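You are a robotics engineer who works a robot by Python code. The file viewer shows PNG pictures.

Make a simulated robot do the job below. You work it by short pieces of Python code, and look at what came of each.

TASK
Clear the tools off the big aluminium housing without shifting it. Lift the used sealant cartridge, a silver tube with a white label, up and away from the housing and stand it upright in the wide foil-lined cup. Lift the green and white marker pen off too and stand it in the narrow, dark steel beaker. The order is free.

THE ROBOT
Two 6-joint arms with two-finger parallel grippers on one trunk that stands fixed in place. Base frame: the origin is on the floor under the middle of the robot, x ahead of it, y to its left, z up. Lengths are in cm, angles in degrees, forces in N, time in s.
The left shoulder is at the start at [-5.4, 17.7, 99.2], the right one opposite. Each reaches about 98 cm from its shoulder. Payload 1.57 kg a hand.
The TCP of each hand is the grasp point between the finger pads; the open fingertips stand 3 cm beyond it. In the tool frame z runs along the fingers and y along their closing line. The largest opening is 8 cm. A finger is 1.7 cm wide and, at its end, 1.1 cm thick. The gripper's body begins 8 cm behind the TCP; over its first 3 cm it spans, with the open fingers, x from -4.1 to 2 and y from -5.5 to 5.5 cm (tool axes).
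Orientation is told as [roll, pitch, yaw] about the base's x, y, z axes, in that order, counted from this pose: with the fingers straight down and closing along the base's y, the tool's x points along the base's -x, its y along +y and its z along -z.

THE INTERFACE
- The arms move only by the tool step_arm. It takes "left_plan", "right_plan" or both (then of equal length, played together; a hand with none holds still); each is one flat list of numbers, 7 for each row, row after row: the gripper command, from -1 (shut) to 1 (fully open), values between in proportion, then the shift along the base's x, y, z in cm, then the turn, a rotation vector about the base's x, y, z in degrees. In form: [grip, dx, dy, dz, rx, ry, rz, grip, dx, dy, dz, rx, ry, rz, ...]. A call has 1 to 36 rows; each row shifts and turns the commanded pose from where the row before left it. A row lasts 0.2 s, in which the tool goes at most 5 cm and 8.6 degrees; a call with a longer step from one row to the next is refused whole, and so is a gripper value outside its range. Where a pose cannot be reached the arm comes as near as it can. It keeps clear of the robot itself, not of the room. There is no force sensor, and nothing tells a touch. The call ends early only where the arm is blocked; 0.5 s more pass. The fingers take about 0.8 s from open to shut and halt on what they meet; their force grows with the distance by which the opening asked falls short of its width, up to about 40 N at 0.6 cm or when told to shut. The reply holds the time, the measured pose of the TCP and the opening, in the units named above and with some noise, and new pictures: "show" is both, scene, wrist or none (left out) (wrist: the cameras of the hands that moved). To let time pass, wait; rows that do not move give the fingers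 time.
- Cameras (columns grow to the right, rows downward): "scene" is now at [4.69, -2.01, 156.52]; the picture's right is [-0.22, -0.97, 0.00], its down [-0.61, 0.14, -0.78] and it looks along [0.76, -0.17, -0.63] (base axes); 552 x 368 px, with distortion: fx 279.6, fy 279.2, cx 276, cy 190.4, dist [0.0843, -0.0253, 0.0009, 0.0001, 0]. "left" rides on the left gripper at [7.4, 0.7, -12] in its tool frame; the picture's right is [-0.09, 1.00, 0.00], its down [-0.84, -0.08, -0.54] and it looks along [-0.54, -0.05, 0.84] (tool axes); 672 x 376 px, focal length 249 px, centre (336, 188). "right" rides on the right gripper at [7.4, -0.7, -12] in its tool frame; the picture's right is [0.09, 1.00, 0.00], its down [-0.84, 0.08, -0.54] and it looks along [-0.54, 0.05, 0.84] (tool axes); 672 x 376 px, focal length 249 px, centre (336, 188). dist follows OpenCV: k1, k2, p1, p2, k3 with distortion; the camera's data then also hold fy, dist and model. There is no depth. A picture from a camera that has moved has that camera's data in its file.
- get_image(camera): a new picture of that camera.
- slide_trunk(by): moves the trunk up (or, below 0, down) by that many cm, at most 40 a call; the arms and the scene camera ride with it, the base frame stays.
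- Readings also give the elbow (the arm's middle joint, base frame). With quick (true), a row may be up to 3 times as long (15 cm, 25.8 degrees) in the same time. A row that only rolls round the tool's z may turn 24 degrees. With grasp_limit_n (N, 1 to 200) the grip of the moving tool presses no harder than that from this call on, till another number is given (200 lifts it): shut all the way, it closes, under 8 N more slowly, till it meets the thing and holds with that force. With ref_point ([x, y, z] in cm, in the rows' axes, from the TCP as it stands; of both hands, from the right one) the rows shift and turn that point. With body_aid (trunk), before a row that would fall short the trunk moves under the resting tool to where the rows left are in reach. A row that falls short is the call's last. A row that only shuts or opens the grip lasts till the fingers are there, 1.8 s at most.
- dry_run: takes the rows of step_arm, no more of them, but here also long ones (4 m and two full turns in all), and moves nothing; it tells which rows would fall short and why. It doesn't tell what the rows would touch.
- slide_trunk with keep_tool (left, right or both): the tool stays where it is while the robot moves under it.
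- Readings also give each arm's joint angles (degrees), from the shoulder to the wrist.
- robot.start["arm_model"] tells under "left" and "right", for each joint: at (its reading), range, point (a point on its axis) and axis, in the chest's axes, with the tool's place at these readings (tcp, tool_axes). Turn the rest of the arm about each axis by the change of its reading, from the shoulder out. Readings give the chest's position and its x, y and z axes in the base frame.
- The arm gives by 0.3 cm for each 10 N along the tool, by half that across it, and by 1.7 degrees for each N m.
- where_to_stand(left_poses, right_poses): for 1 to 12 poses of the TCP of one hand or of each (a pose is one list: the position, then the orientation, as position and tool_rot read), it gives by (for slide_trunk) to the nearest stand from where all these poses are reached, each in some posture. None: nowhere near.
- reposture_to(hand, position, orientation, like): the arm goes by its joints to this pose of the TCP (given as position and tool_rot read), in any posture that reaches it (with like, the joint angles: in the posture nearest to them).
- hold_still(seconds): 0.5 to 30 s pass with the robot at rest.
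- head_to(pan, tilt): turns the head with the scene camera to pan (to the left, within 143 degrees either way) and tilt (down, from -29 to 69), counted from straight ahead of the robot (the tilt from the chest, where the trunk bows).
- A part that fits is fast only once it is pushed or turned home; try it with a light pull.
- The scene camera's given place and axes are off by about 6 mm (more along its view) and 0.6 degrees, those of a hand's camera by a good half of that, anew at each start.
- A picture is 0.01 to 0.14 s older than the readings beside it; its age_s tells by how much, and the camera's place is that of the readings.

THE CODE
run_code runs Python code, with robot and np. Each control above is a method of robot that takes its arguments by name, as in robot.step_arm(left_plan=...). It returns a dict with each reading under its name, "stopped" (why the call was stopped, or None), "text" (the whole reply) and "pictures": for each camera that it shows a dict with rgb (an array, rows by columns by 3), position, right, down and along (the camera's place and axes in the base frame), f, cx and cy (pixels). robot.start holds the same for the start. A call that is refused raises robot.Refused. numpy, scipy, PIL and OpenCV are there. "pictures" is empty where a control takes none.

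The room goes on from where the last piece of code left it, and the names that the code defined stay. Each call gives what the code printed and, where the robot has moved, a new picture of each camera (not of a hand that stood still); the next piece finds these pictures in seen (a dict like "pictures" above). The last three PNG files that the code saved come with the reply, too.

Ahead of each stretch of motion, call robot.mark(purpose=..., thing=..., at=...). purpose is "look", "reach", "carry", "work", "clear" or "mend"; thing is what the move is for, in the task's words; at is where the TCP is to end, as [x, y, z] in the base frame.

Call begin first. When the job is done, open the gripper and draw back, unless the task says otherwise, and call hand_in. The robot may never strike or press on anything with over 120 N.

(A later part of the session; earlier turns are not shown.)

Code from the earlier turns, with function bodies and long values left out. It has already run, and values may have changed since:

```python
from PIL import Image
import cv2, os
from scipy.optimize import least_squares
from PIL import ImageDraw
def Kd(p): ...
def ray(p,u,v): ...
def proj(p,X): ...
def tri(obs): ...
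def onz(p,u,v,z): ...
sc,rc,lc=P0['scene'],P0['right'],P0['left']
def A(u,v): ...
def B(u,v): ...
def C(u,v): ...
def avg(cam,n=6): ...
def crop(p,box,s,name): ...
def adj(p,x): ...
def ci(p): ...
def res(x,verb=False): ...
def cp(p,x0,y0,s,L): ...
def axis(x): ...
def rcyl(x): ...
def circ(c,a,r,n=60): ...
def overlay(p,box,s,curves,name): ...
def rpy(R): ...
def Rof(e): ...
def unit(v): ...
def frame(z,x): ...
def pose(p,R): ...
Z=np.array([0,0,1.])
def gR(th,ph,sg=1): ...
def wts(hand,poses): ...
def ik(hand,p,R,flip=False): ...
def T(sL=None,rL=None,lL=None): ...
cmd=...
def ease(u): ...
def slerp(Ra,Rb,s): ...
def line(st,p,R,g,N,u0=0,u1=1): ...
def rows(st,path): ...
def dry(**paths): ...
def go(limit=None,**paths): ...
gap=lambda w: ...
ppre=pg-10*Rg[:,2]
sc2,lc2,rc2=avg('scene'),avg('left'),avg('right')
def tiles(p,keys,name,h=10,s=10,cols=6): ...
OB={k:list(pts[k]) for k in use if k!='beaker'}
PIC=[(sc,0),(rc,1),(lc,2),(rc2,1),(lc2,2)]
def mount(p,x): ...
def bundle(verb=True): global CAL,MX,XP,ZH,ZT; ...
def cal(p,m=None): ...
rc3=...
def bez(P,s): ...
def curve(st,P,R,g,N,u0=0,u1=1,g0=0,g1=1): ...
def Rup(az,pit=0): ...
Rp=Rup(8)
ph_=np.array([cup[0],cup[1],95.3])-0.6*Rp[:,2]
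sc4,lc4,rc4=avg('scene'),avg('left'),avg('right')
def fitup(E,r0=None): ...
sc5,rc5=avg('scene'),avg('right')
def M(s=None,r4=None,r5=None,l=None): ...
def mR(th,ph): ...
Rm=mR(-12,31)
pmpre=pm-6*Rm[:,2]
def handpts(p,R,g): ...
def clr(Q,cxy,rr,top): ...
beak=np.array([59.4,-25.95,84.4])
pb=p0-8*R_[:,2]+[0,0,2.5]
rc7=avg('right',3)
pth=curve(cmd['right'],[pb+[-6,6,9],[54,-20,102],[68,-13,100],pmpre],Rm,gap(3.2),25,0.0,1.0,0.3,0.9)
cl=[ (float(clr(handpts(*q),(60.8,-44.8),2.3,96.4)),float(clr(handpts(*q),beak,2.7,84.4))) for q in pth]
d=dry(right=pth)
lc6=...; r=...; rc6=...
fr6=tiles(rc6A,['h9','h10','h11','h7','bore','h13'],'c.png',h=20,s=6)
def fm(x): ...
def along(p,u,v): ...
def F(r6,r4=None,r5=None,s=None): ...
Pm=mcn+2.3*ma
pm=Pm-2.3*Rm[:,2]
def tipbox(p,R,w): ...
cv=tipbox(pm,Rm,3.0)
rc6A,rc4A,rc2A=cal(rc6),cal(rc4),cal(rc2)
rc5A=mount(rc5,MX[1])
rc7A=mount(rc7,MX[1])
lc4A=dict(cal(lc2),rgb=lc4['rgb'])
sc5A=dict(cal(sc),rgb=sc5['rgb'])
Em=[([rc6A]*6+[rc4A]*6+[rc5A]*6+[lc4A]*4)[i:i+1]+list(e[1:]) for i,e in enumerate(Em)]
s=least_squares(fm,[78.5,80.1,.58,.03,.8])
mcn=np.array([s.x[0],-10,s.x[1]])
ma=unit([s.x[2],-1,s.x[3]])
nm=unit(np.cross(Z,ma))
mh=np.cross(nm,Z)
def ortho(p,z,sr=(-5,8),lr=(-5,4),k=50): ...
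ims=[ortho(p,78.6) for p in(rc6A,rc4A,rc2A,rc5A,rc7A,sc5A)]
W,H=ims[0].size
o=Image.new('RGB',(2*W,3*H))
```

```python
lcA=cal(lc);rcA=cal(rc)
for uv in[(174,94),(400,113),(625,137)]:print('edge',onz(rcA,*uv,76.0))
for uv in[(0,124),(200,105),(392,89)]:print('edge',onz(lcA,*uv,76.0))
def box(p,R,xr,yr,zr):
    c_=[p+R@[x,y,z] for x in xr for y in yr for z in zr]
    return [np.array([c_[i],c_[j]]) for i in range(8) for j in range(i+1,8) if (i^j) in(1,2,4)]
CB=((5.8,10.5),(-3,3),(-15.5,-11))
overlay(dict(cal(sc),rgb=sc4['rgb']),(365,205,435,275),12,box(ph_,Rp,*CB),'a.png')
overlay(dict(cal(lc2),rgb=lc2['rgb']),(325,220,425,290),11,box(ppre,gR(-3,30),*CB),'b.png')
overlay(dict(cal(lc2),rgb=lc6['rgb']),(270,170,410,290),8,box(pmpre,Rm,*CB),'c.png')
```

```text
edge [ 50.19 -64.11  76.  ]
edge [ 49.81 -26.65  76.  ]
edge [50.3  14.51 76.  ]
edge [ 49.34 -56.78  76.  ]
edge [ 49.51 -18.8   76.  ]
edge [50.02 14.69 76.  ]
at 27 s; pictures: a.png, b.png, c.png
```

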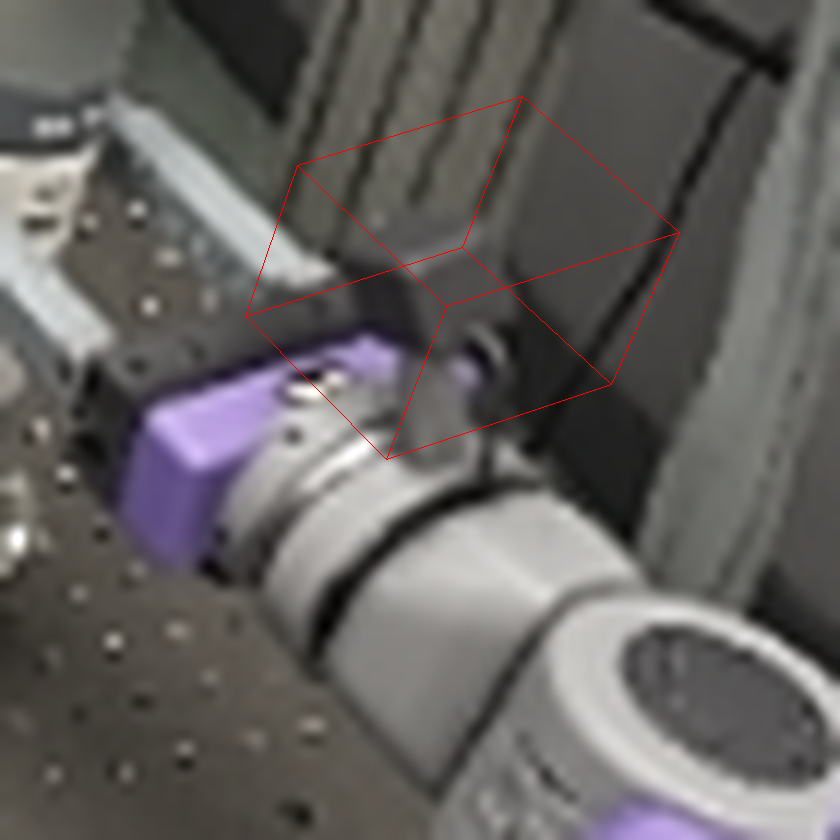

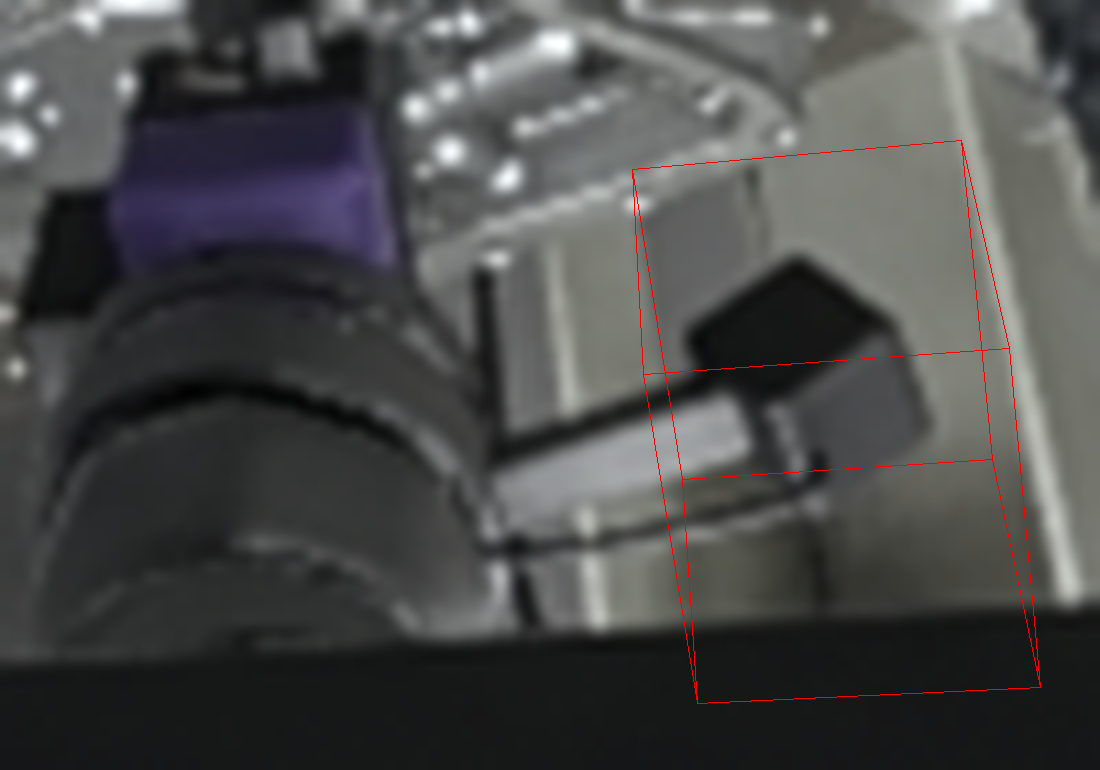

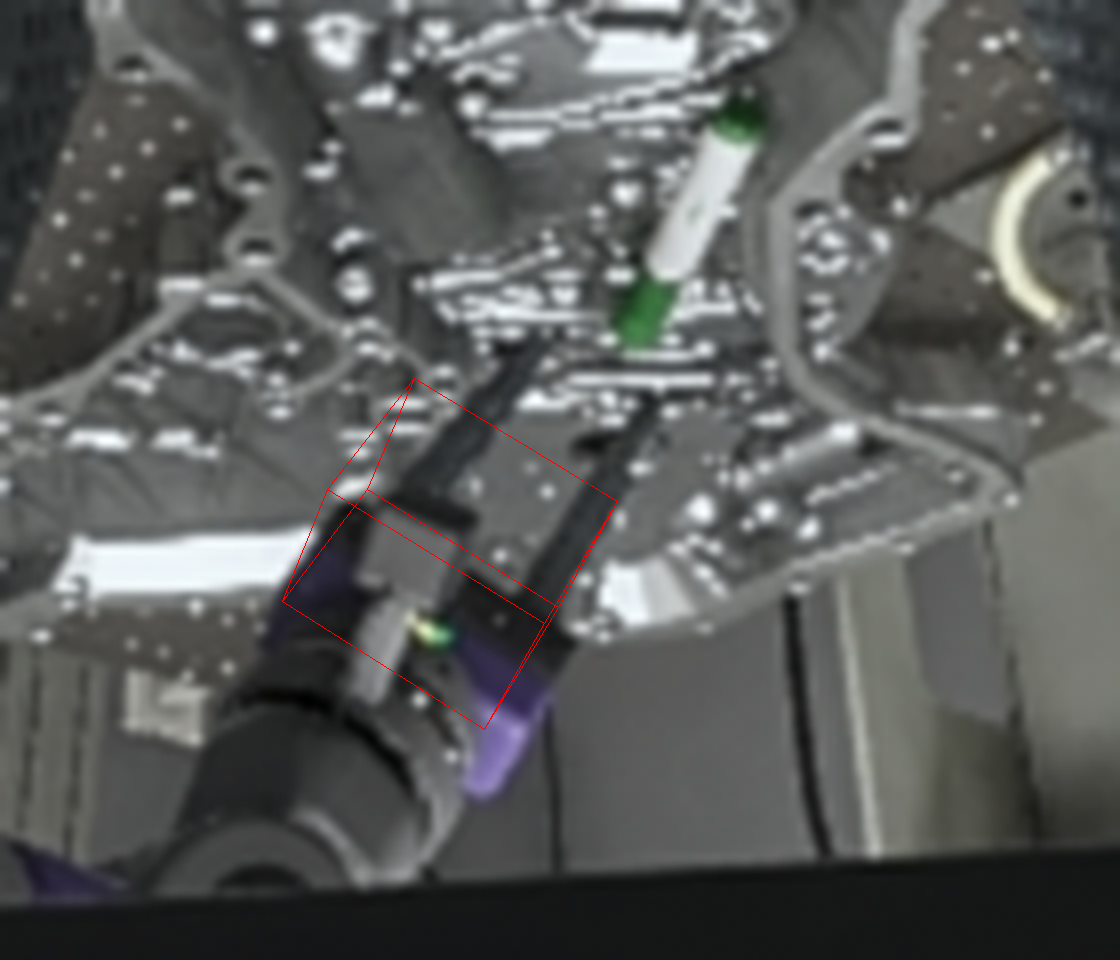

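```python
Rm2=mR(-8,24);sg_=1.2;e_=0.65
print('y tool',Rm2[:,1])
ynear=Rm2[:,1]*(-1 if Rm2[:,1]@nm>0 else 1)
Pm=mcn+sg_*ma;pm=Pm-(3-e_)*Rm2[:,2]+0.08*ynear
print(pm,ik('right',pm,Rm2))
for b in tipbox(pm,Rm2,2.8):print([( round(float((q-mcn)@mh),2),round(float((q-mcn)@nm),2),round(float(q[2]),2)) for q in b[:4]])
pa=curve(cmd['right'],[pm-4.2*Rm2[:,2],pm-2.5*Rm2[:,2],pm],Rm2,gap(2.8),9,0,0.6,0,0.5)
d=dry(right=pa)
if 'every row' in d['text']:
    robot.mark(purpose="reach",thing="marker pen",at=[float(v) for v in pm])
    r=go(right=pa)
    rc8,lc8=avg('right',3),avg('left',3)
    crop(rc8,(236,60,436,260),5,'a.png');crop(lc8,(310,170,400,250),11,'b.png')
```

```text
y tool [0.79 0.46 0.41]
[ 78.17 -11.17  82.13] [-4.53 65.92 92.04 -0.62 55.58 66.41 64.3 ]
[(2.13, 1.42, 80.16), (0.46, 1.52, 79.86), (0.43, 2.52, 80.31), (2.1, 2.42, 80.61)]
[(2.18, -1.14, 79.03), (0.51, -1.04, 78.73), (0.54, -2.05, 78.28), (2.21, -2.14, 78.58)]
rows 9 max step 1.05 2.15
every row is in reach
rows 9 max step 1.05 2.15
t: 28.6
left_position: [41.98, 20.98, 108.0]
left_tool_rot: [0.1, -22.2, -42.0]
left_finger_gap: 7.99
left_joint angles: [13.6, -6.4, 0.0, 88.9, 21.3, 70.4, -60.4]
left_elbow: [-4.42, 17.02, 133.55]
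right_position: [77.9, -11.2, 82.69]
right_tool_rot: [23.9, -10.2, -64.0]
right_finger_gap: 2.91
right_joint angles: [-4.6, 65.6, 0.0, 91.2, -0.9, 56.1, 66.7]
right_elbow: [27.19, -15.15, 108.95]
right joints allow a turn about the tool's z of: [100.0, -240.0]
trunk travel left (down, up): [-27.5, 5.3]
chest position: [-8.5, 0.03, 99.65]
chest axes: [[0.9901, 0.0, -0.1401], [0.0, 1.0, -0.0002], [0.1401, 0.0002, 0.9901]]
head pan, tilt: [-12.9, 38.8]
right err [-0.27 -0.03  0.56] [-0.22  0.41 -0.02]
at 29 s; pictures: scene, right, a.png, b.png
```

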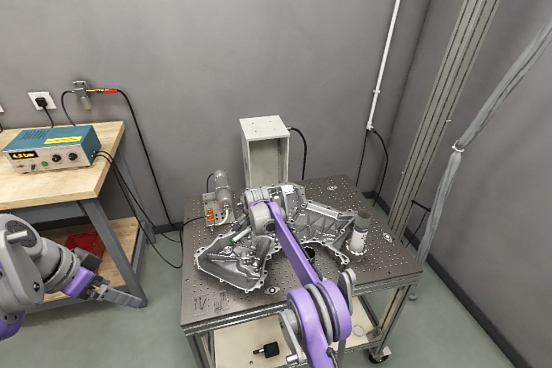

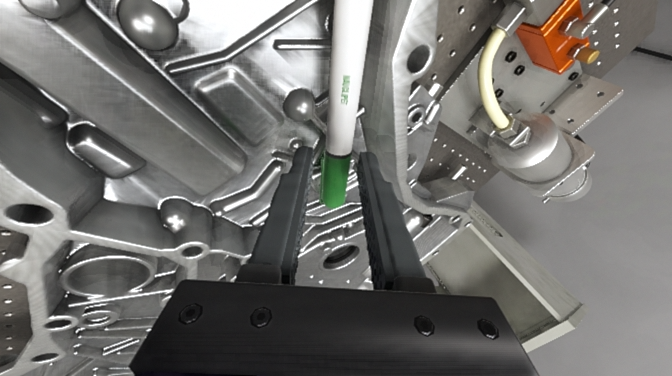

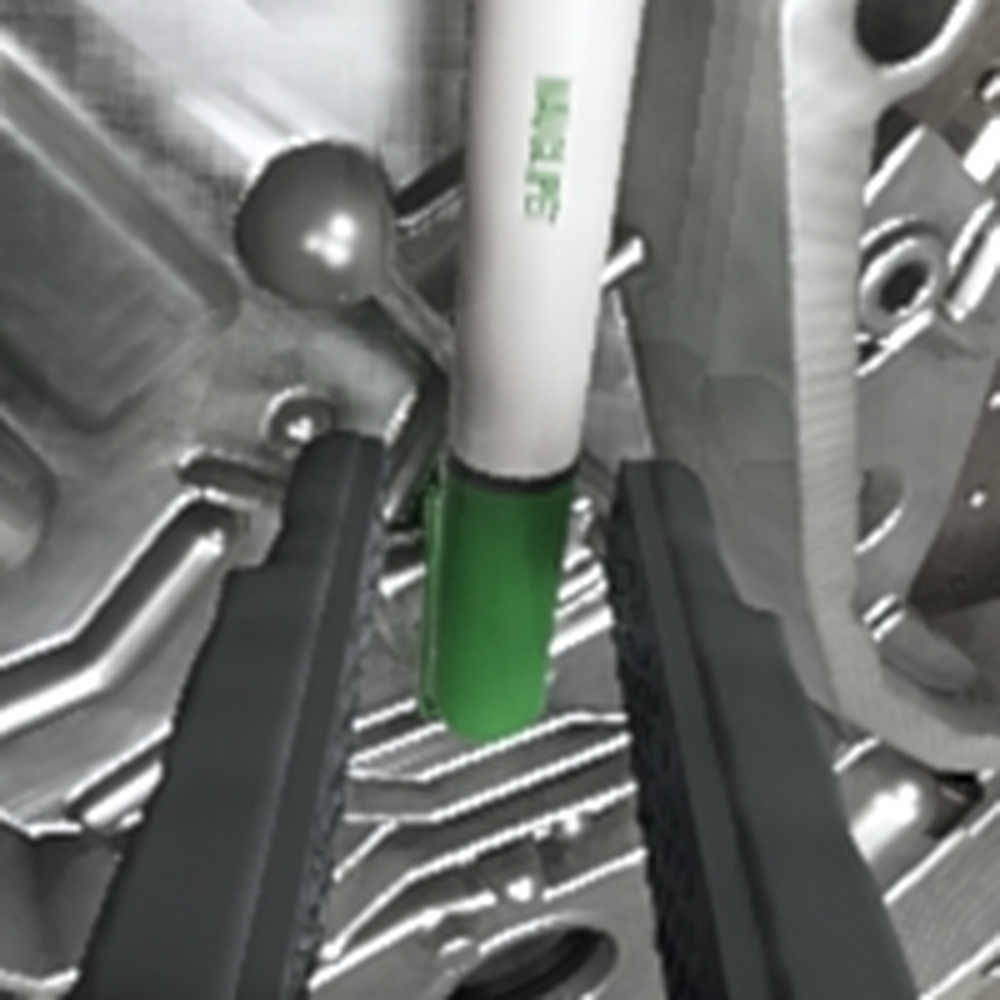

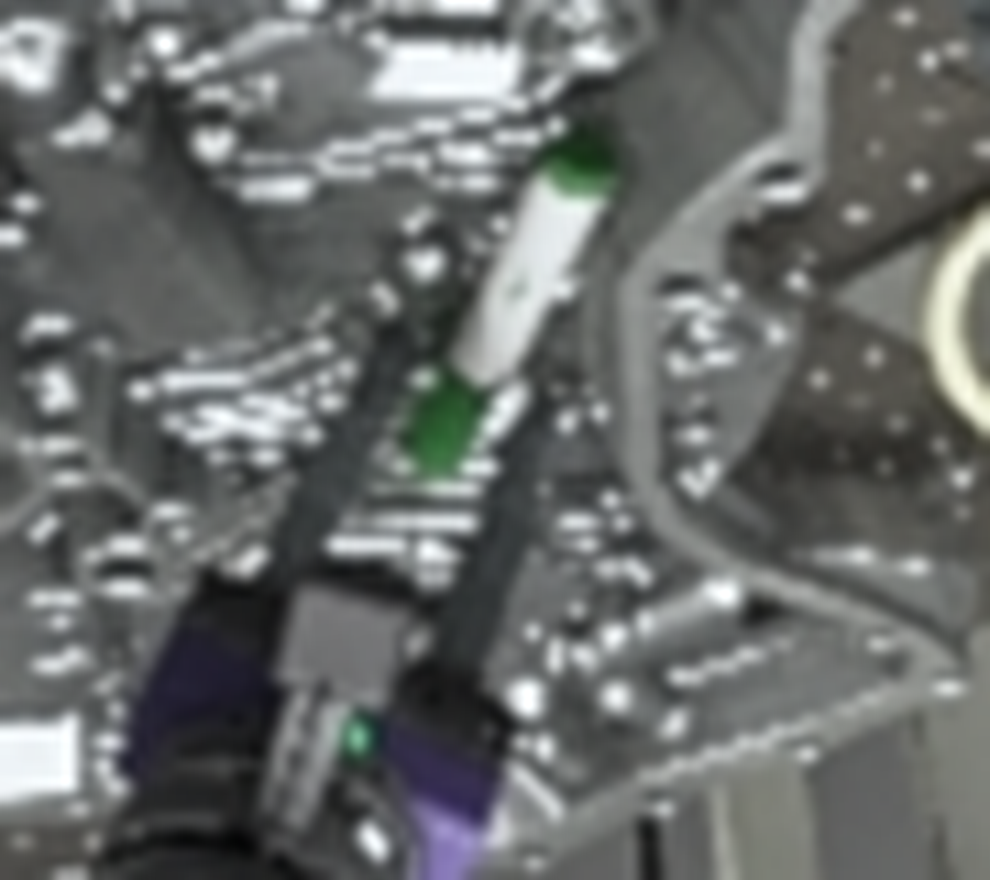

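```python
r8=r
rc8A=mount(rc8,MX[1])
fr8=tiles(rc8A,['h10','h11','h7','bore','h13','h9'],'c.png',h=20,s=6)
pmeas=np.array(r['right_position']);Rmeas=Rof(r['right_tool_rot'])
def sl(q):return (round(float((q-mcn)@mh),2),round(float((q-mcn)@nm),2),round(float(q[2]),2))
for b in tipbox(pmeas,Rmeas,2.9):print([sl(q) for q in b[:4]])
ims=[ortho(p,78.7,sr=(-4,5),lr=(-5,2),k=75) for p in(rc8A,rc6A,rc2A,rc4A)]
W,H=ims[0].size;o=Image.new('RGB',(2*W,2*H))
for i,im in enumerate(ims):o.paste(im,((i%2)*W,(i//2)*H))
o.save('a.png')
overlay(rc8A,(266,110,386,210),10,tipbox(pmeas,Rmeas,2.9),'b.png')
```

```text
[(2.02, 1.19, 80.72), (0.35, 1.29, 80.42), (0.33, 2.3, 80.86), (2.0, 2.2, 81.16)]
[(2.08, -1.46, 79.56), (0.41, -1.37, 79.26), (0.43, -2.38, 78.82), (2.1, -2.47, 79.12)]
at 29 s; pictures: c.png, a.png, b.png
```

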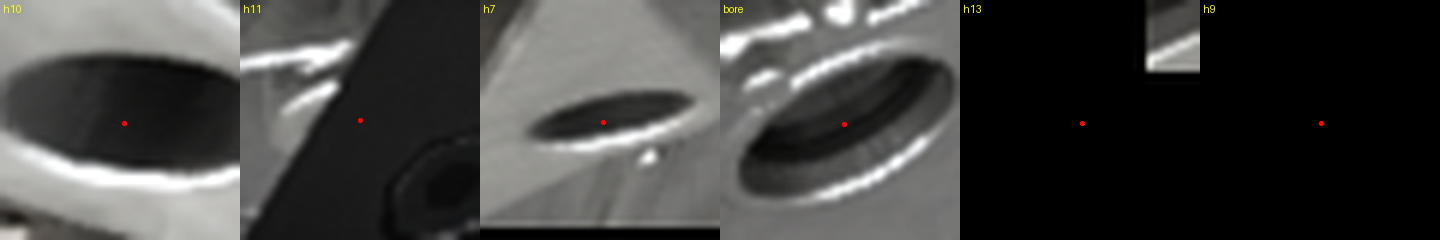

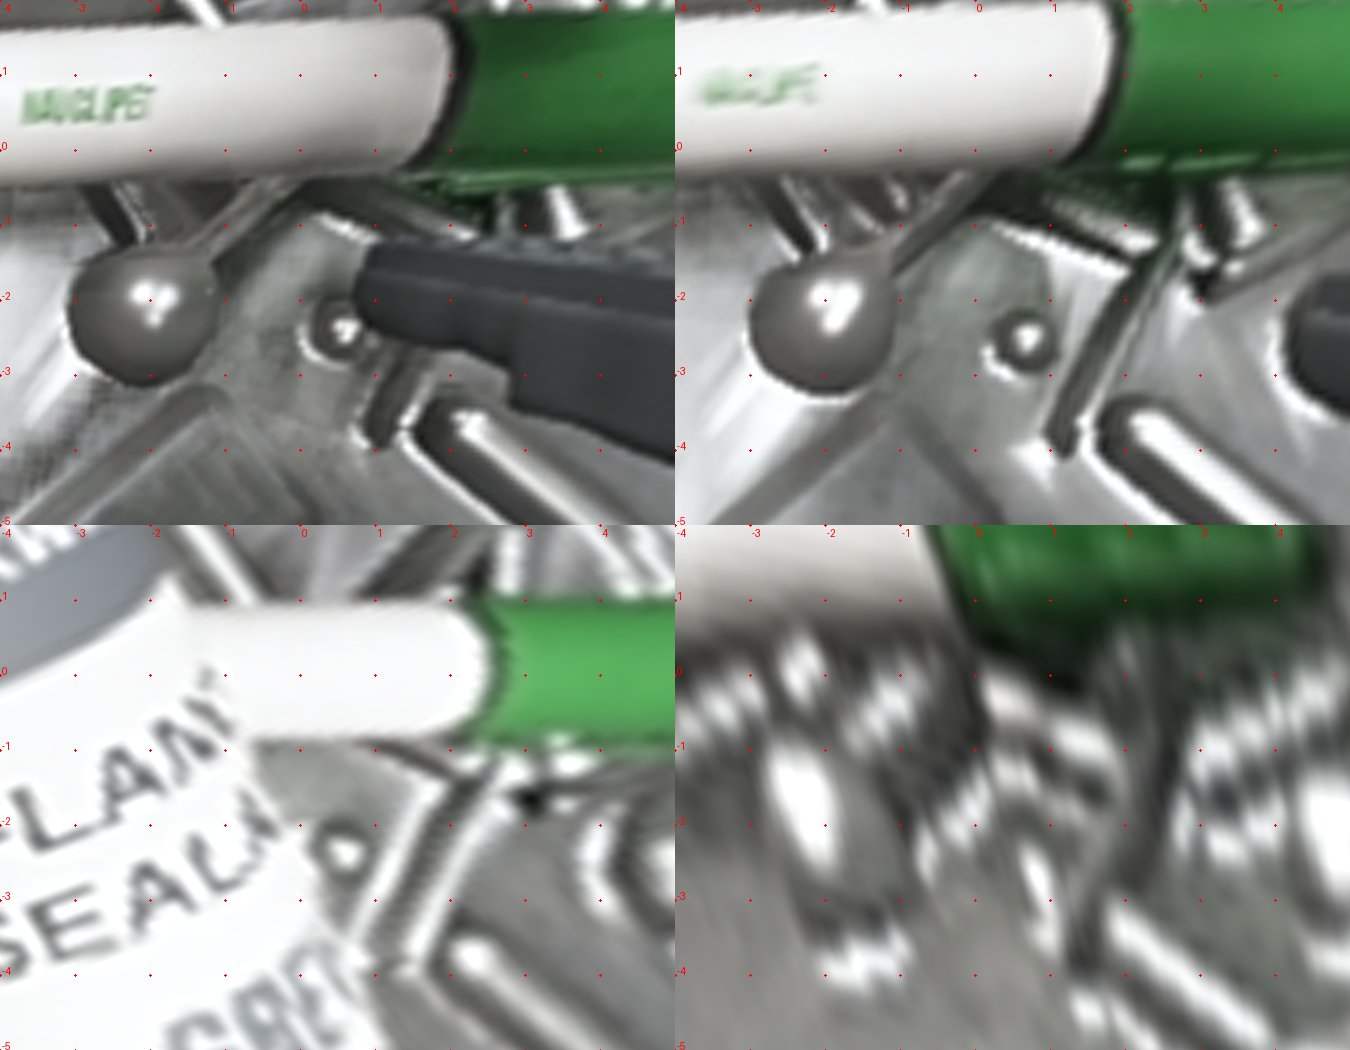

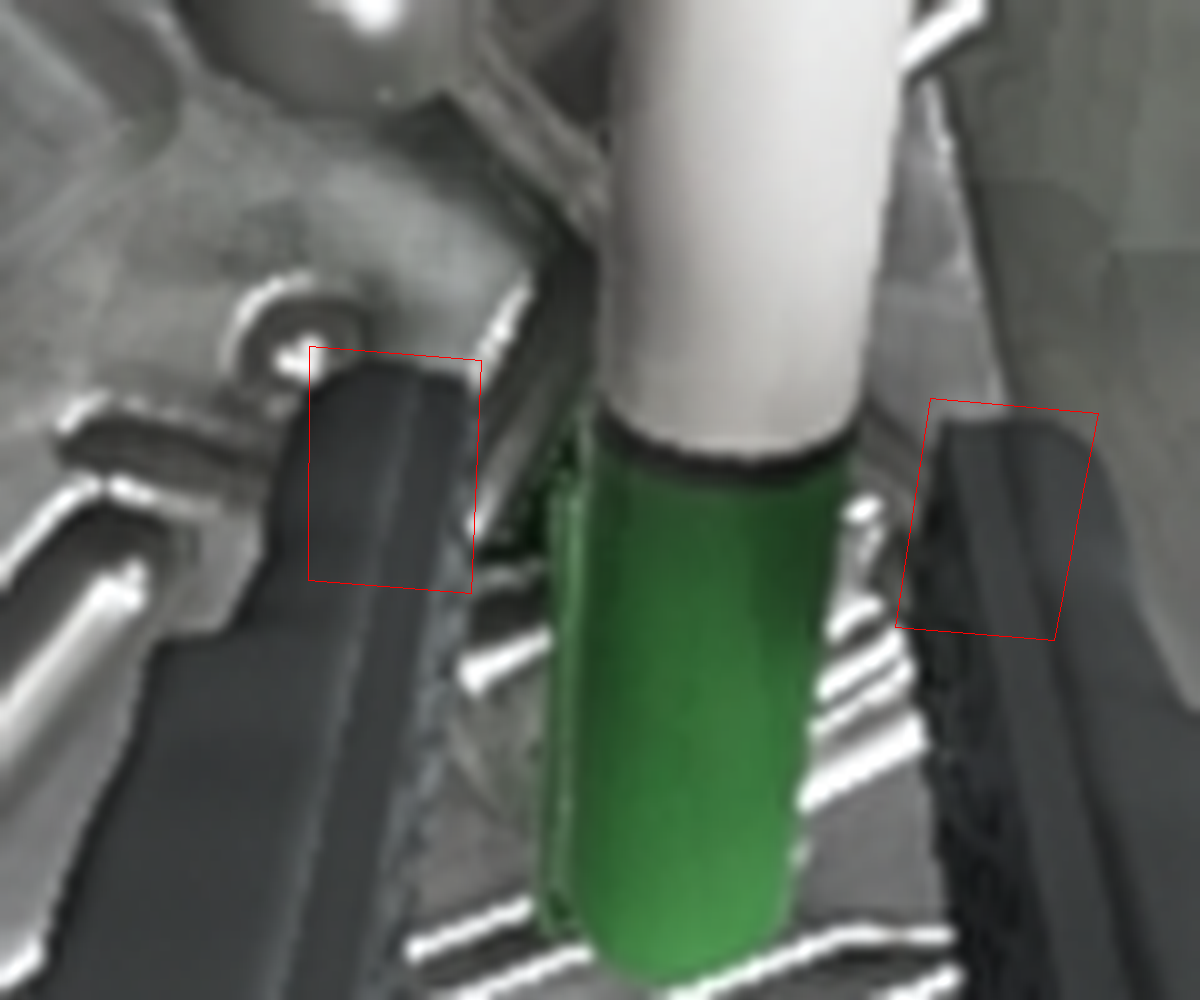

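```python
zt=Rm2[:,2];pm2=pm-0.85*ma+0.05*zt*0
st=cmd['right']
pa=[[pm-0.5*zt,Rm2,gap(2.8)],[pm-0.8*zt-0.2*ma,Rm2,gap(2.8)],[pm-0.75*zt-0.65*ma,Rm2,gap(2.8)],[pm2-0.45*zt,Rm2,gap(2.8)],[pm2-0.15*zt,Rm2,gap(2.8)],[pm2-0.05*zt,Rm2,gap(2.8)]]
robot.mark(purpose="mend",thing="marker pen",at=[float(v) for v in pm2])
r=go(right=pa)
rc9=avg('right',3);crop(rc9,(266,110,386,210),10,'a.png')
print((np.array(r['right_position'])-cmd['right'][0])@Rm2)
```

```text
rows 6 max step 0.5 0.0
t: 29.9
left_position: [42.03, 21.01, 108.08]
left_tool_rot: [0.0, -22.1, -42.0]
left_finger_gap: 7.99
left_joint angles: [13.6, -6.4, 0.0, 88.9, 21.3, 70.3, -60.4]
left_elbow: [-4.26, 16.8, 133.78]
right_position: [77.59, -10.5, 82.54]
right_tool_rot: [24.2, -10.2, -64.1]
right_finger_gap: 2.92
right_joint angles: [-5.1, 64.3, 0.0, 92.9, -1.2, 55.8, 67.3]
right_elbow: [27.23, -14.84, 109.58]
right joints allow a turn about the tool's z of: [100.0, -240.0]
trunk travel left (down, up): [-27.5, 5.3]
chest position: [-8.42, 0.01, 99.71]
chest axes: [[0.99, 0.0, -0.1411], [0.0, 1.0, 0.0], [0.1411, 0.0, 0.99]]
head pan, tilt: [-12.9, 38.8]
right err [-0.15 -0.07  0.4 ] [-0.09  0.15 -0.07]
[-0.07  0.02 -0.43]
at 30 s; pictures: scene, right, a.png
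```

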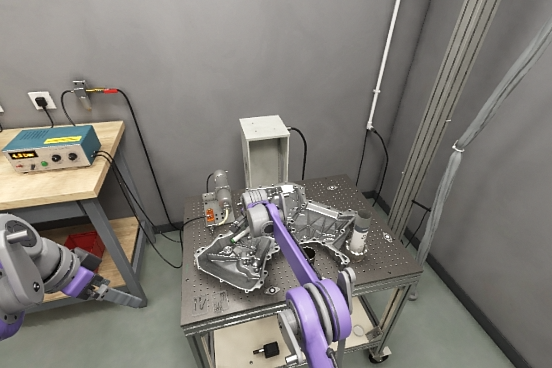

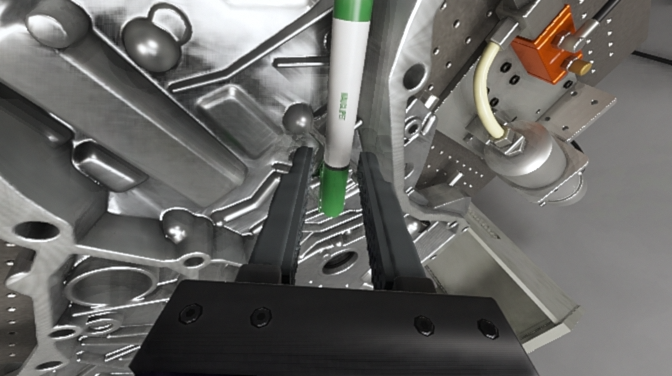

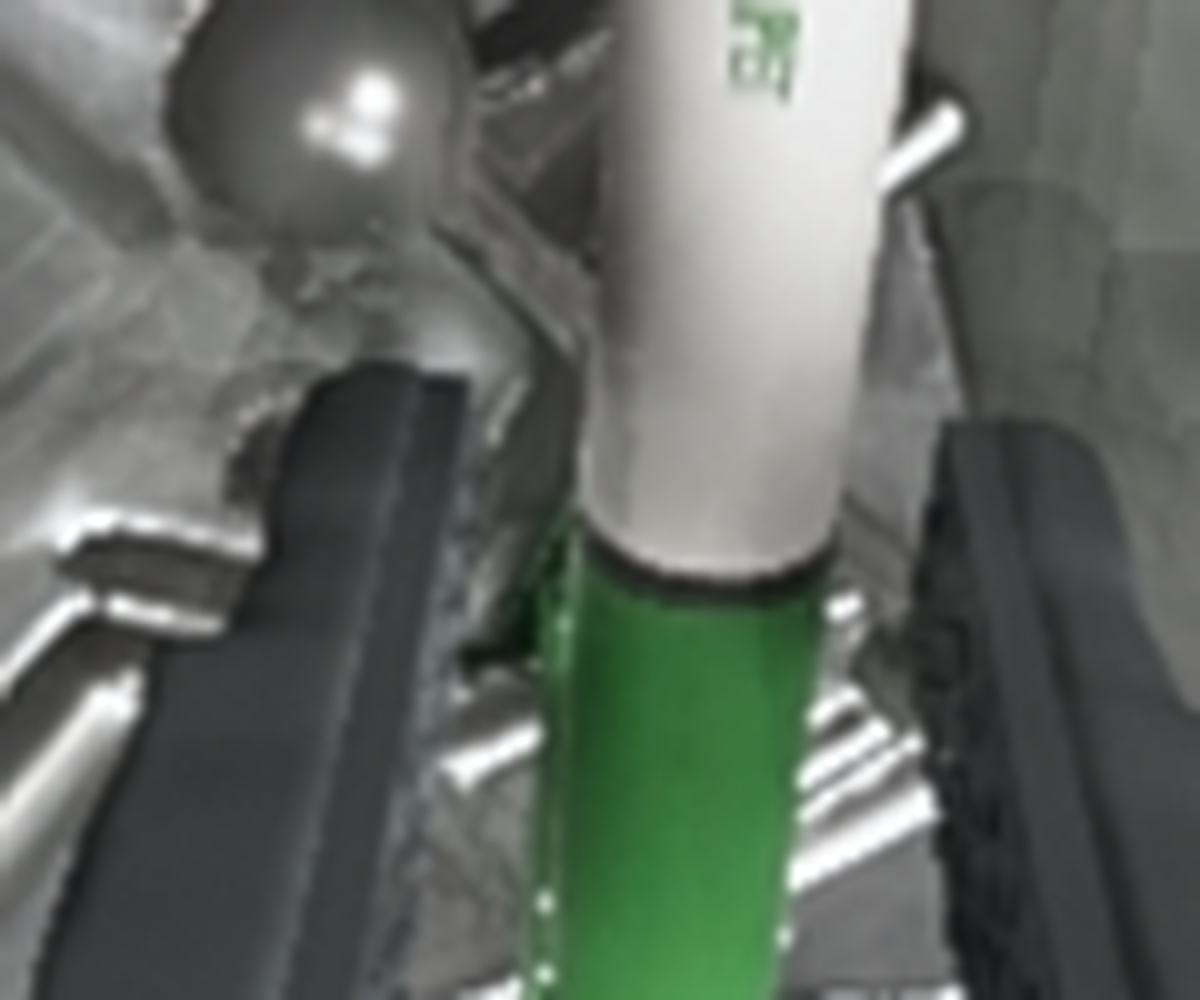

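```python
pm3=pm2-0.22*zt
robot.mark(purpose="reach",thing="marker pen",at=[float(v) for v in pm3])
r=go(limit=18,right=[[pm3,Rm2,gap(2.3)],[pm3,Rm2,-1.]])
rc10,lc10=avg('right',3),avg('left',3);crop(rc10,(266,110,386,230),9,'a.png');crop(lc10,(310,170,400,250),11,'b.png')
print((np.array(r['right_position'])-cmd['right'][0])@Rm2)
```

```text
rows 2 max step 0.17 0.0
t: 31.1
left_position: [42.06, 21.01, 108.1]
left_tool_rot: [0.0, -22.1, -42.0]
left_finger_gap: 7.99
left_joint angles: [13.6, -6.4, 0.0, 88.9, 21.3, 70.3, -60.4]
left_elbow: [-4.26, 16.8, 133.78]
right_position: [77.54, -10.32, 82.26]
right_tool_rot: [24.3, -10.1, -64.1]
right_finger_gap: 1.91
right_joint angles: [-5.2, 64.1, 0.0, 93.4, -1.1, 55.7, 67.3]
right_elbow: [27.37, -15.01, 109.84]
right joints allow a turn about the tool's z of: [100.0, -240.0]
trunk travel left (down, up): [-27.5, 5.3]
chest position: [-8.32, 0.03, 99.68]
chest axes: [[0.9899, 0.0, -0.1419], [0.0, 1.0, 0.0], [0.1419, 0.0, 0.9899]]
head pan, tilt: [-12.9, 38.8]
right err [-0.12  0.11 -0.03] [ 0.04  0.1  -0.05]
[ 0.16 -0.05 -0.02]
at 31 s; pictures: scene, right, a.png, b.png
```

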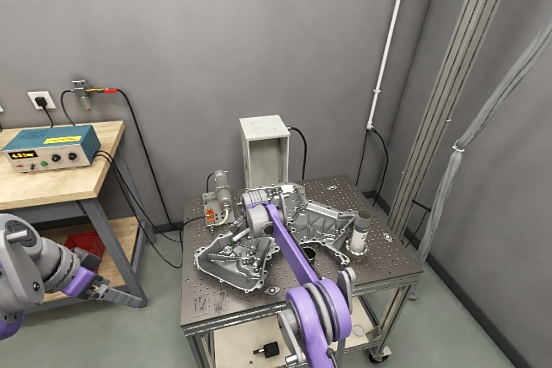

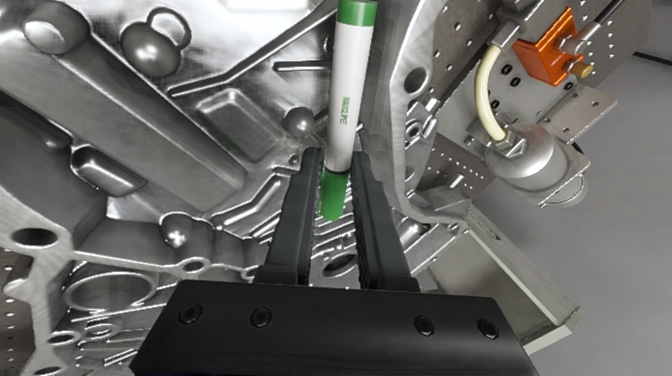

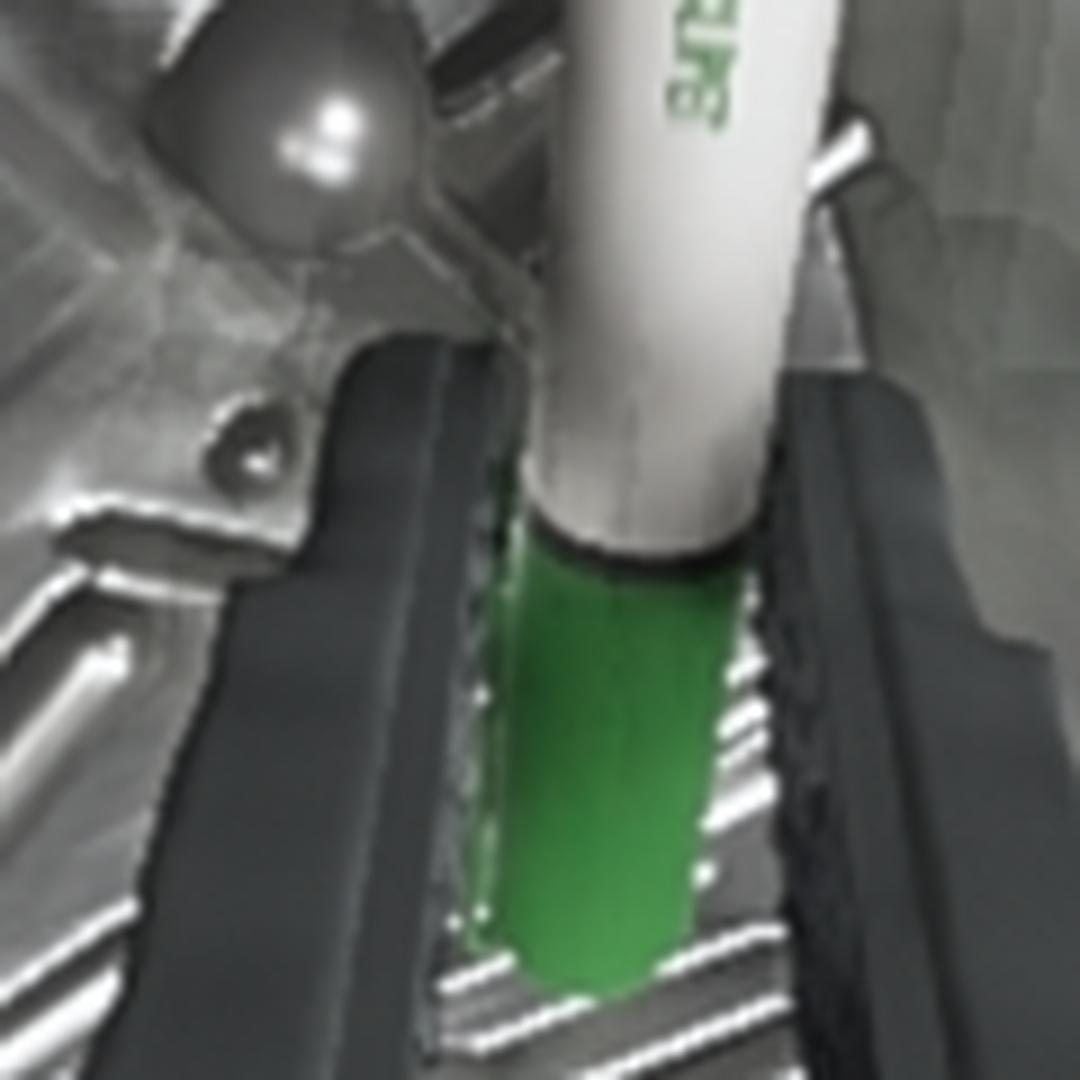

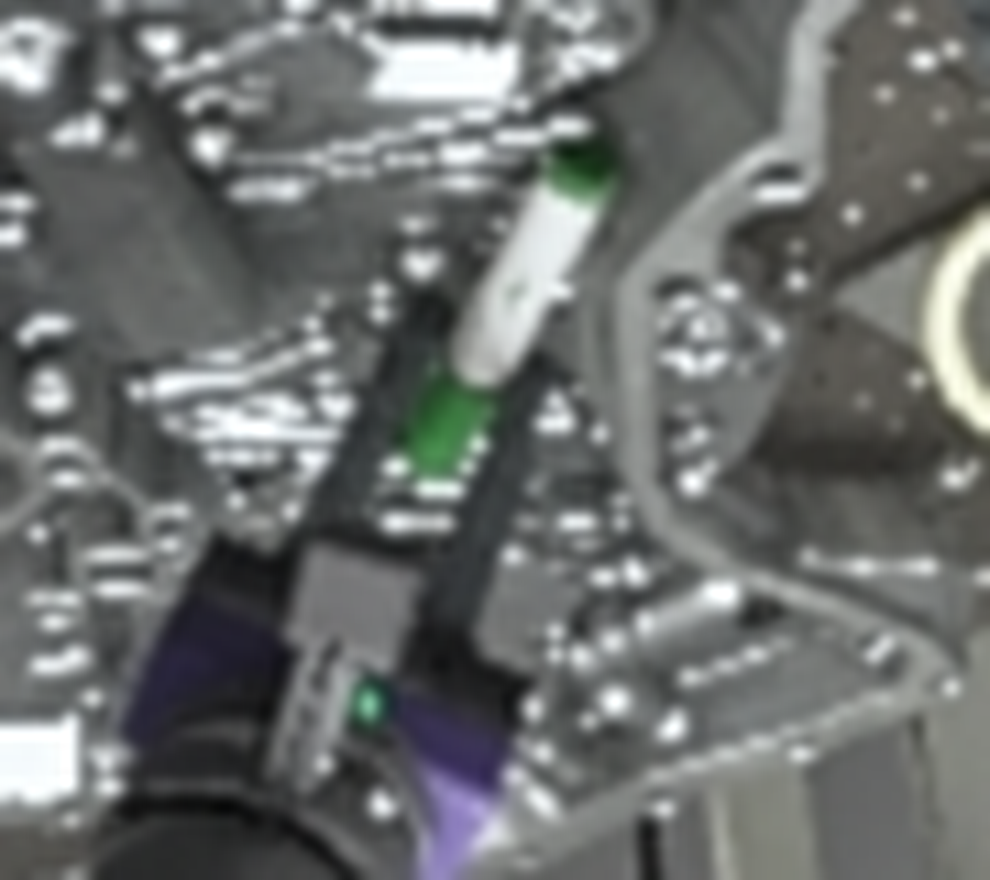

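```python
pl_=pm3+np.array([-1.6,-0.7,3.5])
robot.mark(purpose="carry",thing="marker pen",at=[58.3,-25.5,86.5])
r=go(right=line(cmd['right'],pl_,Rm2,-1.,5))
rc11,lc11=avg('right',3),avg('left',3);crop(rc11,(266,0,406,230),5,'a.png');crop(lc11,(300,170,400,270),10,'b.png')
```

```text
rows 5 max step 1.21 0.0
t: 32.6
left_position: [42.06, 21.01, 108.1]
left_tool_rot: [0.0, -22.1, -42.0]
left_finger_gap: 7.99
left_joint angles: [13.6, -6.4, 0.0, 88.9, 21.3, 70.3, -60.4]
left_elbow: [-4.26, 16.8, 133.78]
right_position: [75.97, -11.1, 85.86]
right_tool_rot: [24.2, -10.1, -64.1]
right_finger_gap: 1.9
right_joint angles: [-4.7, 57.0, 0.0, 94.2, -0.7, 55.7, 66.7]
right_elbow: [25.77, -15.2, 113.58]
right joints allow a turn about the tool's z of: [100.0, -240.0]
trunk travel left (down, up): [-27.5, 5.3]
chest position: [-8.31, 0.03, 99.69]
chest axes: [[0.9899, 0.0, -0.1419], [0.0, 1.0, 0.0], [0.1419, 0.0, 0.9899]]
head pan, tilt: [-12.9, 38.8]
right err [-0.09  0.03  0.07] [-0.    0.19 -0.07]
at 33 s; pictures: scene, right, a.png, b.png
```

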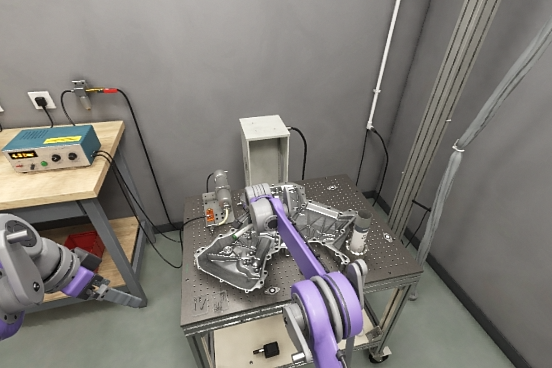

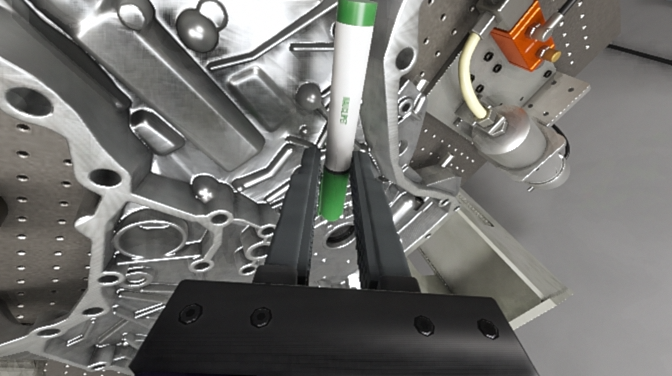

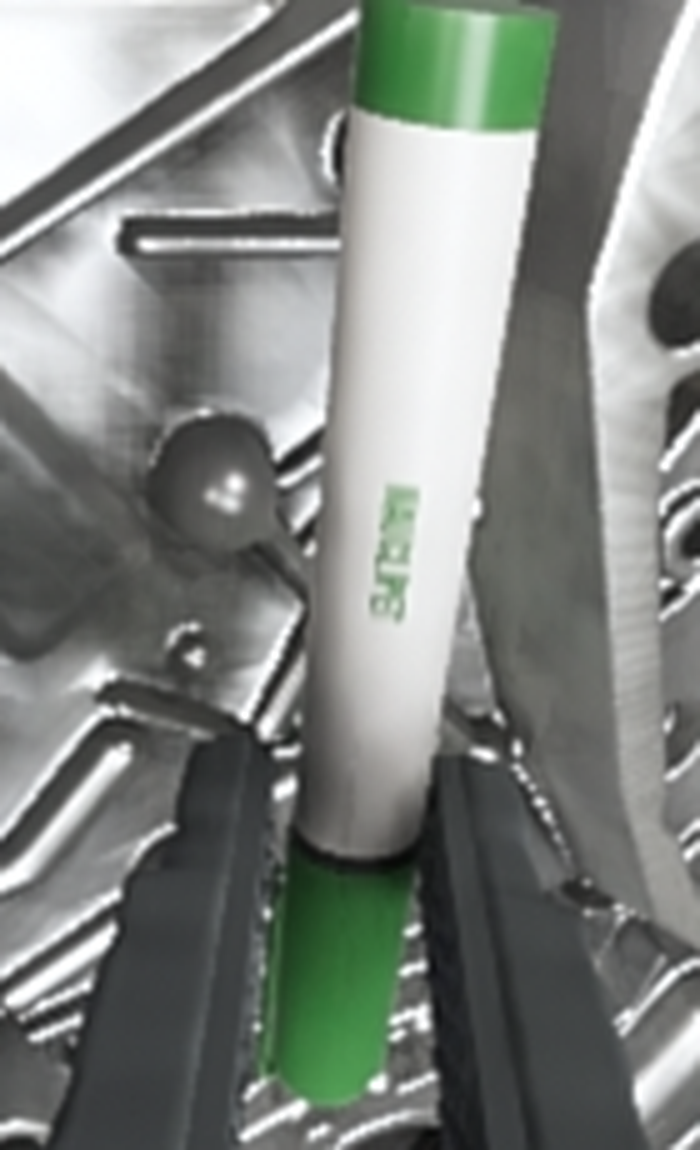

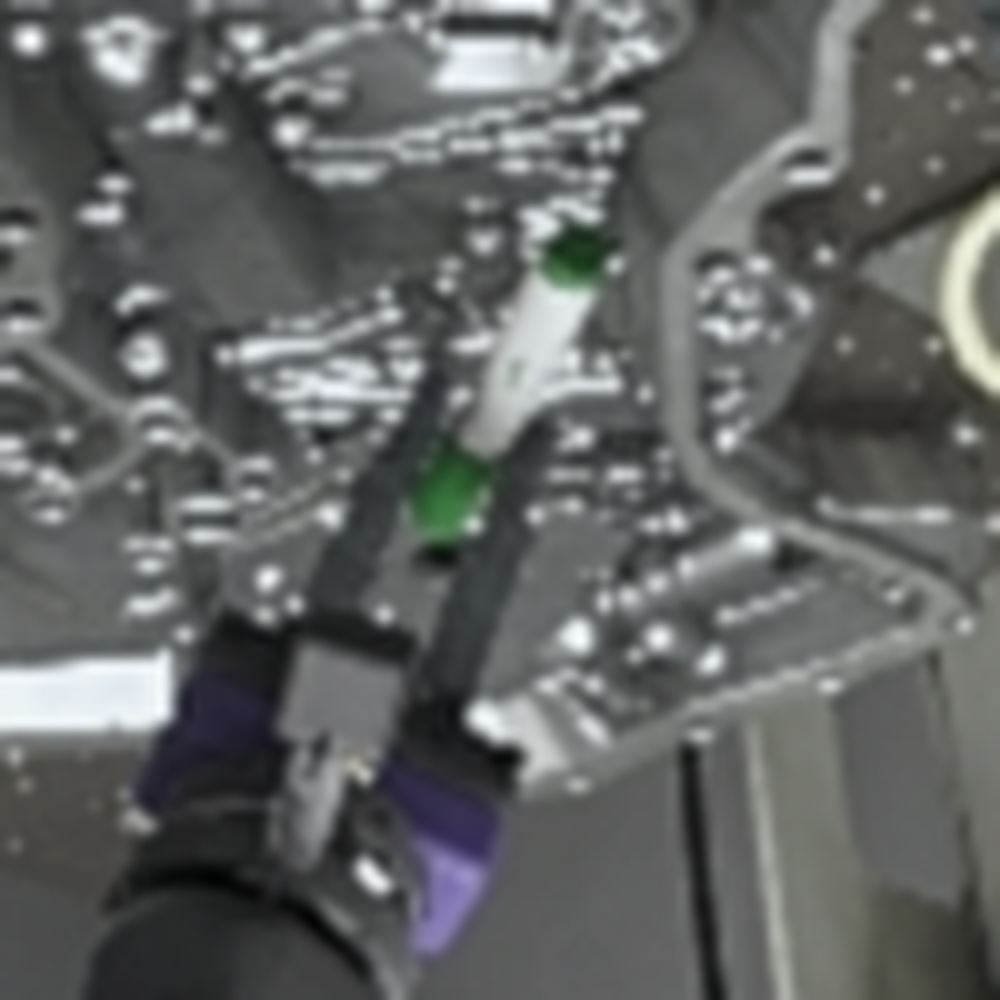

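```python
Eb=cp(rc4A,20,220,6,[(128,380),(165,300),(280,212),(420,150),(540,133),(620,148),(655,200),(610,285),(520,362),(380,428),(260,448),(165,432)])+cp(rc5A,0,160,6,[(20,232),(170,162),(330,125),(560,125),(605,178),(530,258),(350,340),(120,395)])+cp(sc5A,290,240,18,[(335,353),(185,285),(175,200),(270,130),(430,175),(462,260)])
def fb(x):
    return [np.linalg.norm(onz(p,u,v,x[2])[:2]-x[:2])-x[3] for p,u,v in Eb]
s=least_squares(fb,[59.4,-26,84.4,2.6]);print(s.x,s.fun)
beak=s.x[:3].copy()
pgm=np.array([77.54,-10.32,82.26]);Rgm=Rof([24.3,-10.1,-64.1])
tail_t=Rgm.T@(mcn-8.6*ma-pgm);u_t=Rgm.T@ma;print(tail_t,u_t)
az=np.radians(-25);h=np.array([np.cos(az),np.sin(az),0]);pit=np.radians(8)
Rb=frame(h*np.cos(pit)-Z*np.sin(pit),-Z);print('marker dir',Rb@u_t,np.degrees(np.arccos((Rb@u_t)[2])))
p_hov=beak+[0,0,2.0]-Rb@tail_t
p_in=np.array([beak[0],beak[1],77.3])-1.0*h-Rb@tail_t
def handpts(p,R,g):
    w=(g+1)*2;L=[]
    for s in(1,-1):
        for z in np.arange(-8,3.1,.5):
            for x in(-.9,.9):
                for y in(w,w+.6,w+1.3):L.append([x*(1 if z>-1 else 1.3),s*y,z])
    for x in(-4.1,2):
        for y in np.linspace(-6,6,7):
            for z in(-8,-11):L.append([x,y,z])
    for x in(6,9.8):
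        for y in(-2.2,0,2.2):
            for z in(-11.3,-15):L.append([x,y,z])
    return p+np.array(L)@R.T
Q=handpts(p_in,Rb,gap(1.9));print(p_hov,p_in,'rim clearance',clr(Q,beak,2.75,beak[2]),'lowest',Q[Q[:,2].argmin()],ik('right',p_in,Rb))
pc=curve(cmd['right'],[pl_+[-2,-1,9],[66,-20,100],p_hov+[0,0,4],p_hov],Rb,-1,28,0.08,0.92)
for p,R,g in pc[1::2]:
    Q=handpts(p,R,gap(1.9));print(p,'tail',p+R@tail_t,Q[:,2].min().round(1),clr(Q,(60.8,-44.8),2.3,96.4),ik('right',p,R))
d=dry(right=pc+line(pc[-1],p_in,Rb,-1,8))
```

```text
[ 59.17 -26.11  84.72   2.6 ] [ 0.02  0.05 -0.    0.05  0.01  0.02  0.02 -0.05 -0.01  0.02 -0.03 -0.02
 -0.06  0.01 -0.07  0.01  0.05 -0.01 -0.07  0.03 -0.01  0.05 -0.02 -0.09
  0.04  0.05]
[8.7  0.13 1.36] [-0.99  0.    0.14]
marker dir [ 0.25 -0.11  0.96] 15.940490261749439
[ 58.99 -26.17  95.53] [ 58.09 -25.75  86.11] rim clearance 0.1 lowest [ 45.78 -22.44  77.98] [ -1.44  42.   158.07 -88.64  26.18  92.21  35.02]
[ 75.98 -11.18  86.15] tail [72.93 -3.37 83.44] 82.4 25.5 [-4.7  56.64 94.23 -0.73 55.58 66.62 62.49]
[ 75.69 -11.36  87.18] tail [72.64 -3.6  84.33] 83.4 25.3 [-4.8  54.9  94.2  -1.67 55.14 66.66 62.16]
[ 75.1  -11.78  88.77] tail [72.05 -4.22 85.43] 85.0 25.1 [-5.29 51.35 95.3  -5.08 53.62 67.01 61.21]
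[ 74.1  -12.58  90.72] tail [71.09 -5.4  86.58] 87.0 24.6 [ -5.98  46.4   97.58 -10.83  51.21  67.72  59.54]
[ 72.66 -13.81  92.76] tail [69.78 -7.24 87.64] 89.1 23.7 [ -6.68  40.68 100.96 -18.65  48.16  68.88  57.09]
[ 70.82 -15.44  94.67] tail [68.21 -9.72 88.5 ] 91.2 22.6 [ -7.2   34.93 105.34 -28.16  44.73  70.6   53.95]
[ 68.7  -17.36  96.25] tail [ 66.48 -12.67  89.13] 93.1 21.6 [ -7.32  29.77 110.56 -38.84  41.14  72.92  50.29]
[ 66.44 -19.42  97.42] tail [ 64.73 -15.88  89.53] 94.5 20.7 [ -6.87  25.71 116.42 -50.07  37.5   75.83  46.42]
[ 64.2  -21.46  98.09] tail [ 63.06 -19.06  89.69] 93.3 18.3 [ -5.81  23.07 122.62 -61.23  33.93  79.37  42.67]
[ 62.14 -23.34  98.23] tail [ 61.53 -21.93  89.55] 91.9 16.1 [ -4.26  21.99 128.83 -71.7   30.61  83.48  39.39]
[ 60.45 -24.87  97.81] tail [ 60.27 -24.22  89.02] 90.4 14.4 [ -2.6   22.4  134.65 -80.63  27.9   87.74  36.85]
[ 59.36 -25.84  96.87] tail [ 59.46 -25.65  88.06] 88.9 13.3 [ -1.36  24.02 139.47 -86.74  26.19  91.09  35.31]
[ 59.02 -26.15  95.9 ] tail [ 59.19 -26.09  87.09] 87.8 13.0 [ -0.94  25.66 142.09 -88.61  25.67  92.18  34.84]
[ 58.99 -26.17  95.53] tail [ 59.17 -26.11  86.72] 87.4 13.0 [ -0.91  26.24 142.73 -88.61  25.65  92.18  34.81]
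rows 36 max step 1.81 4.95
every row is in reach
at 33 s; pictures: scene
```

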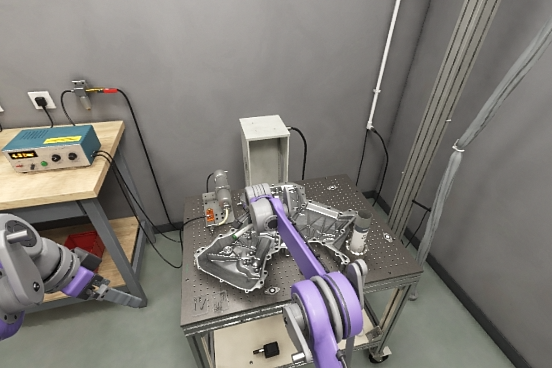

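```python
pit=np.radians(5.5);Rb=frame(h*np.cos(pit)-Z*np.sin(pit),-Z)
p_hov=beak+[0,0,1.8]-Rb@tail_t
pc=curve(cmd['right'],[pl_+[-2,-1,9],[66,-20,100],p_hov+[0,0,4],p_hov],Rb,-1,26,0.08,0.92)
d=dry(right=pc)
if 'every row' in d['text']:
    robot.mark(purpose="carry",thing="marker pen",at=[58.1,-25.7,86.4])
    r=go(right=pc)
    sc12,rc12=avg('scene'),avg('right',3)
    sA=dict(cal(sc),rgb=sc12['rgb'])
    tl=p_hov+Rb@tail_t
    overlay(sA,(280,205,345,285),13,[circ(tl,Rb@u_t,.8),circ(tl+13.7*Rb@u_t,Rb@u_t,.9),circ(beak,Z,2.6)],'a.png')
```

```text
rows 26 max step 1.78 5.47
every row is in reach
rows 26 max step 1.78 5.47
t: 38.2
left_position: [42.06, 21.02, 108.09]
left_tool_rot: [0.0, -22.1, -42.0]
left_finger_gap: 7.99
left_joint angles: [13.6, -6.4, 0.0, 88.9, 21.3, 70.3, -60.4]
left_elbow: [-4.26, 16.8, 133.78]
right_position: [58.61, -26.12, 95.17]
right_tool_rot: [1.4, -84.3, -26.2]
right_finger_gap: 1.9
right_joint angles: [-1.0, 27.6, 0.0, 145.2, -94.0, 25.9, 97.1]
right_elbow: [14.63, -17.27, 126.94]
right joints allow a turn about the tool's z of: [70.0, -270.0]
trunk travel left (down, up): [-27.5, 5.3]
chest position: [-8.32, 0.03, 99.69]
chest axes: [[0.9899, 0.0, -0.1419], [0.0, 1.0, 0.0], [0.1419, 0.0, 0.9899]]
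head pan, tilt: [-12.9, 38.8]
right err [-0.04 -0.11 -0.15] [0.21 0.12 0.19]
at 38 s; pictures: scene, right, a.png
```

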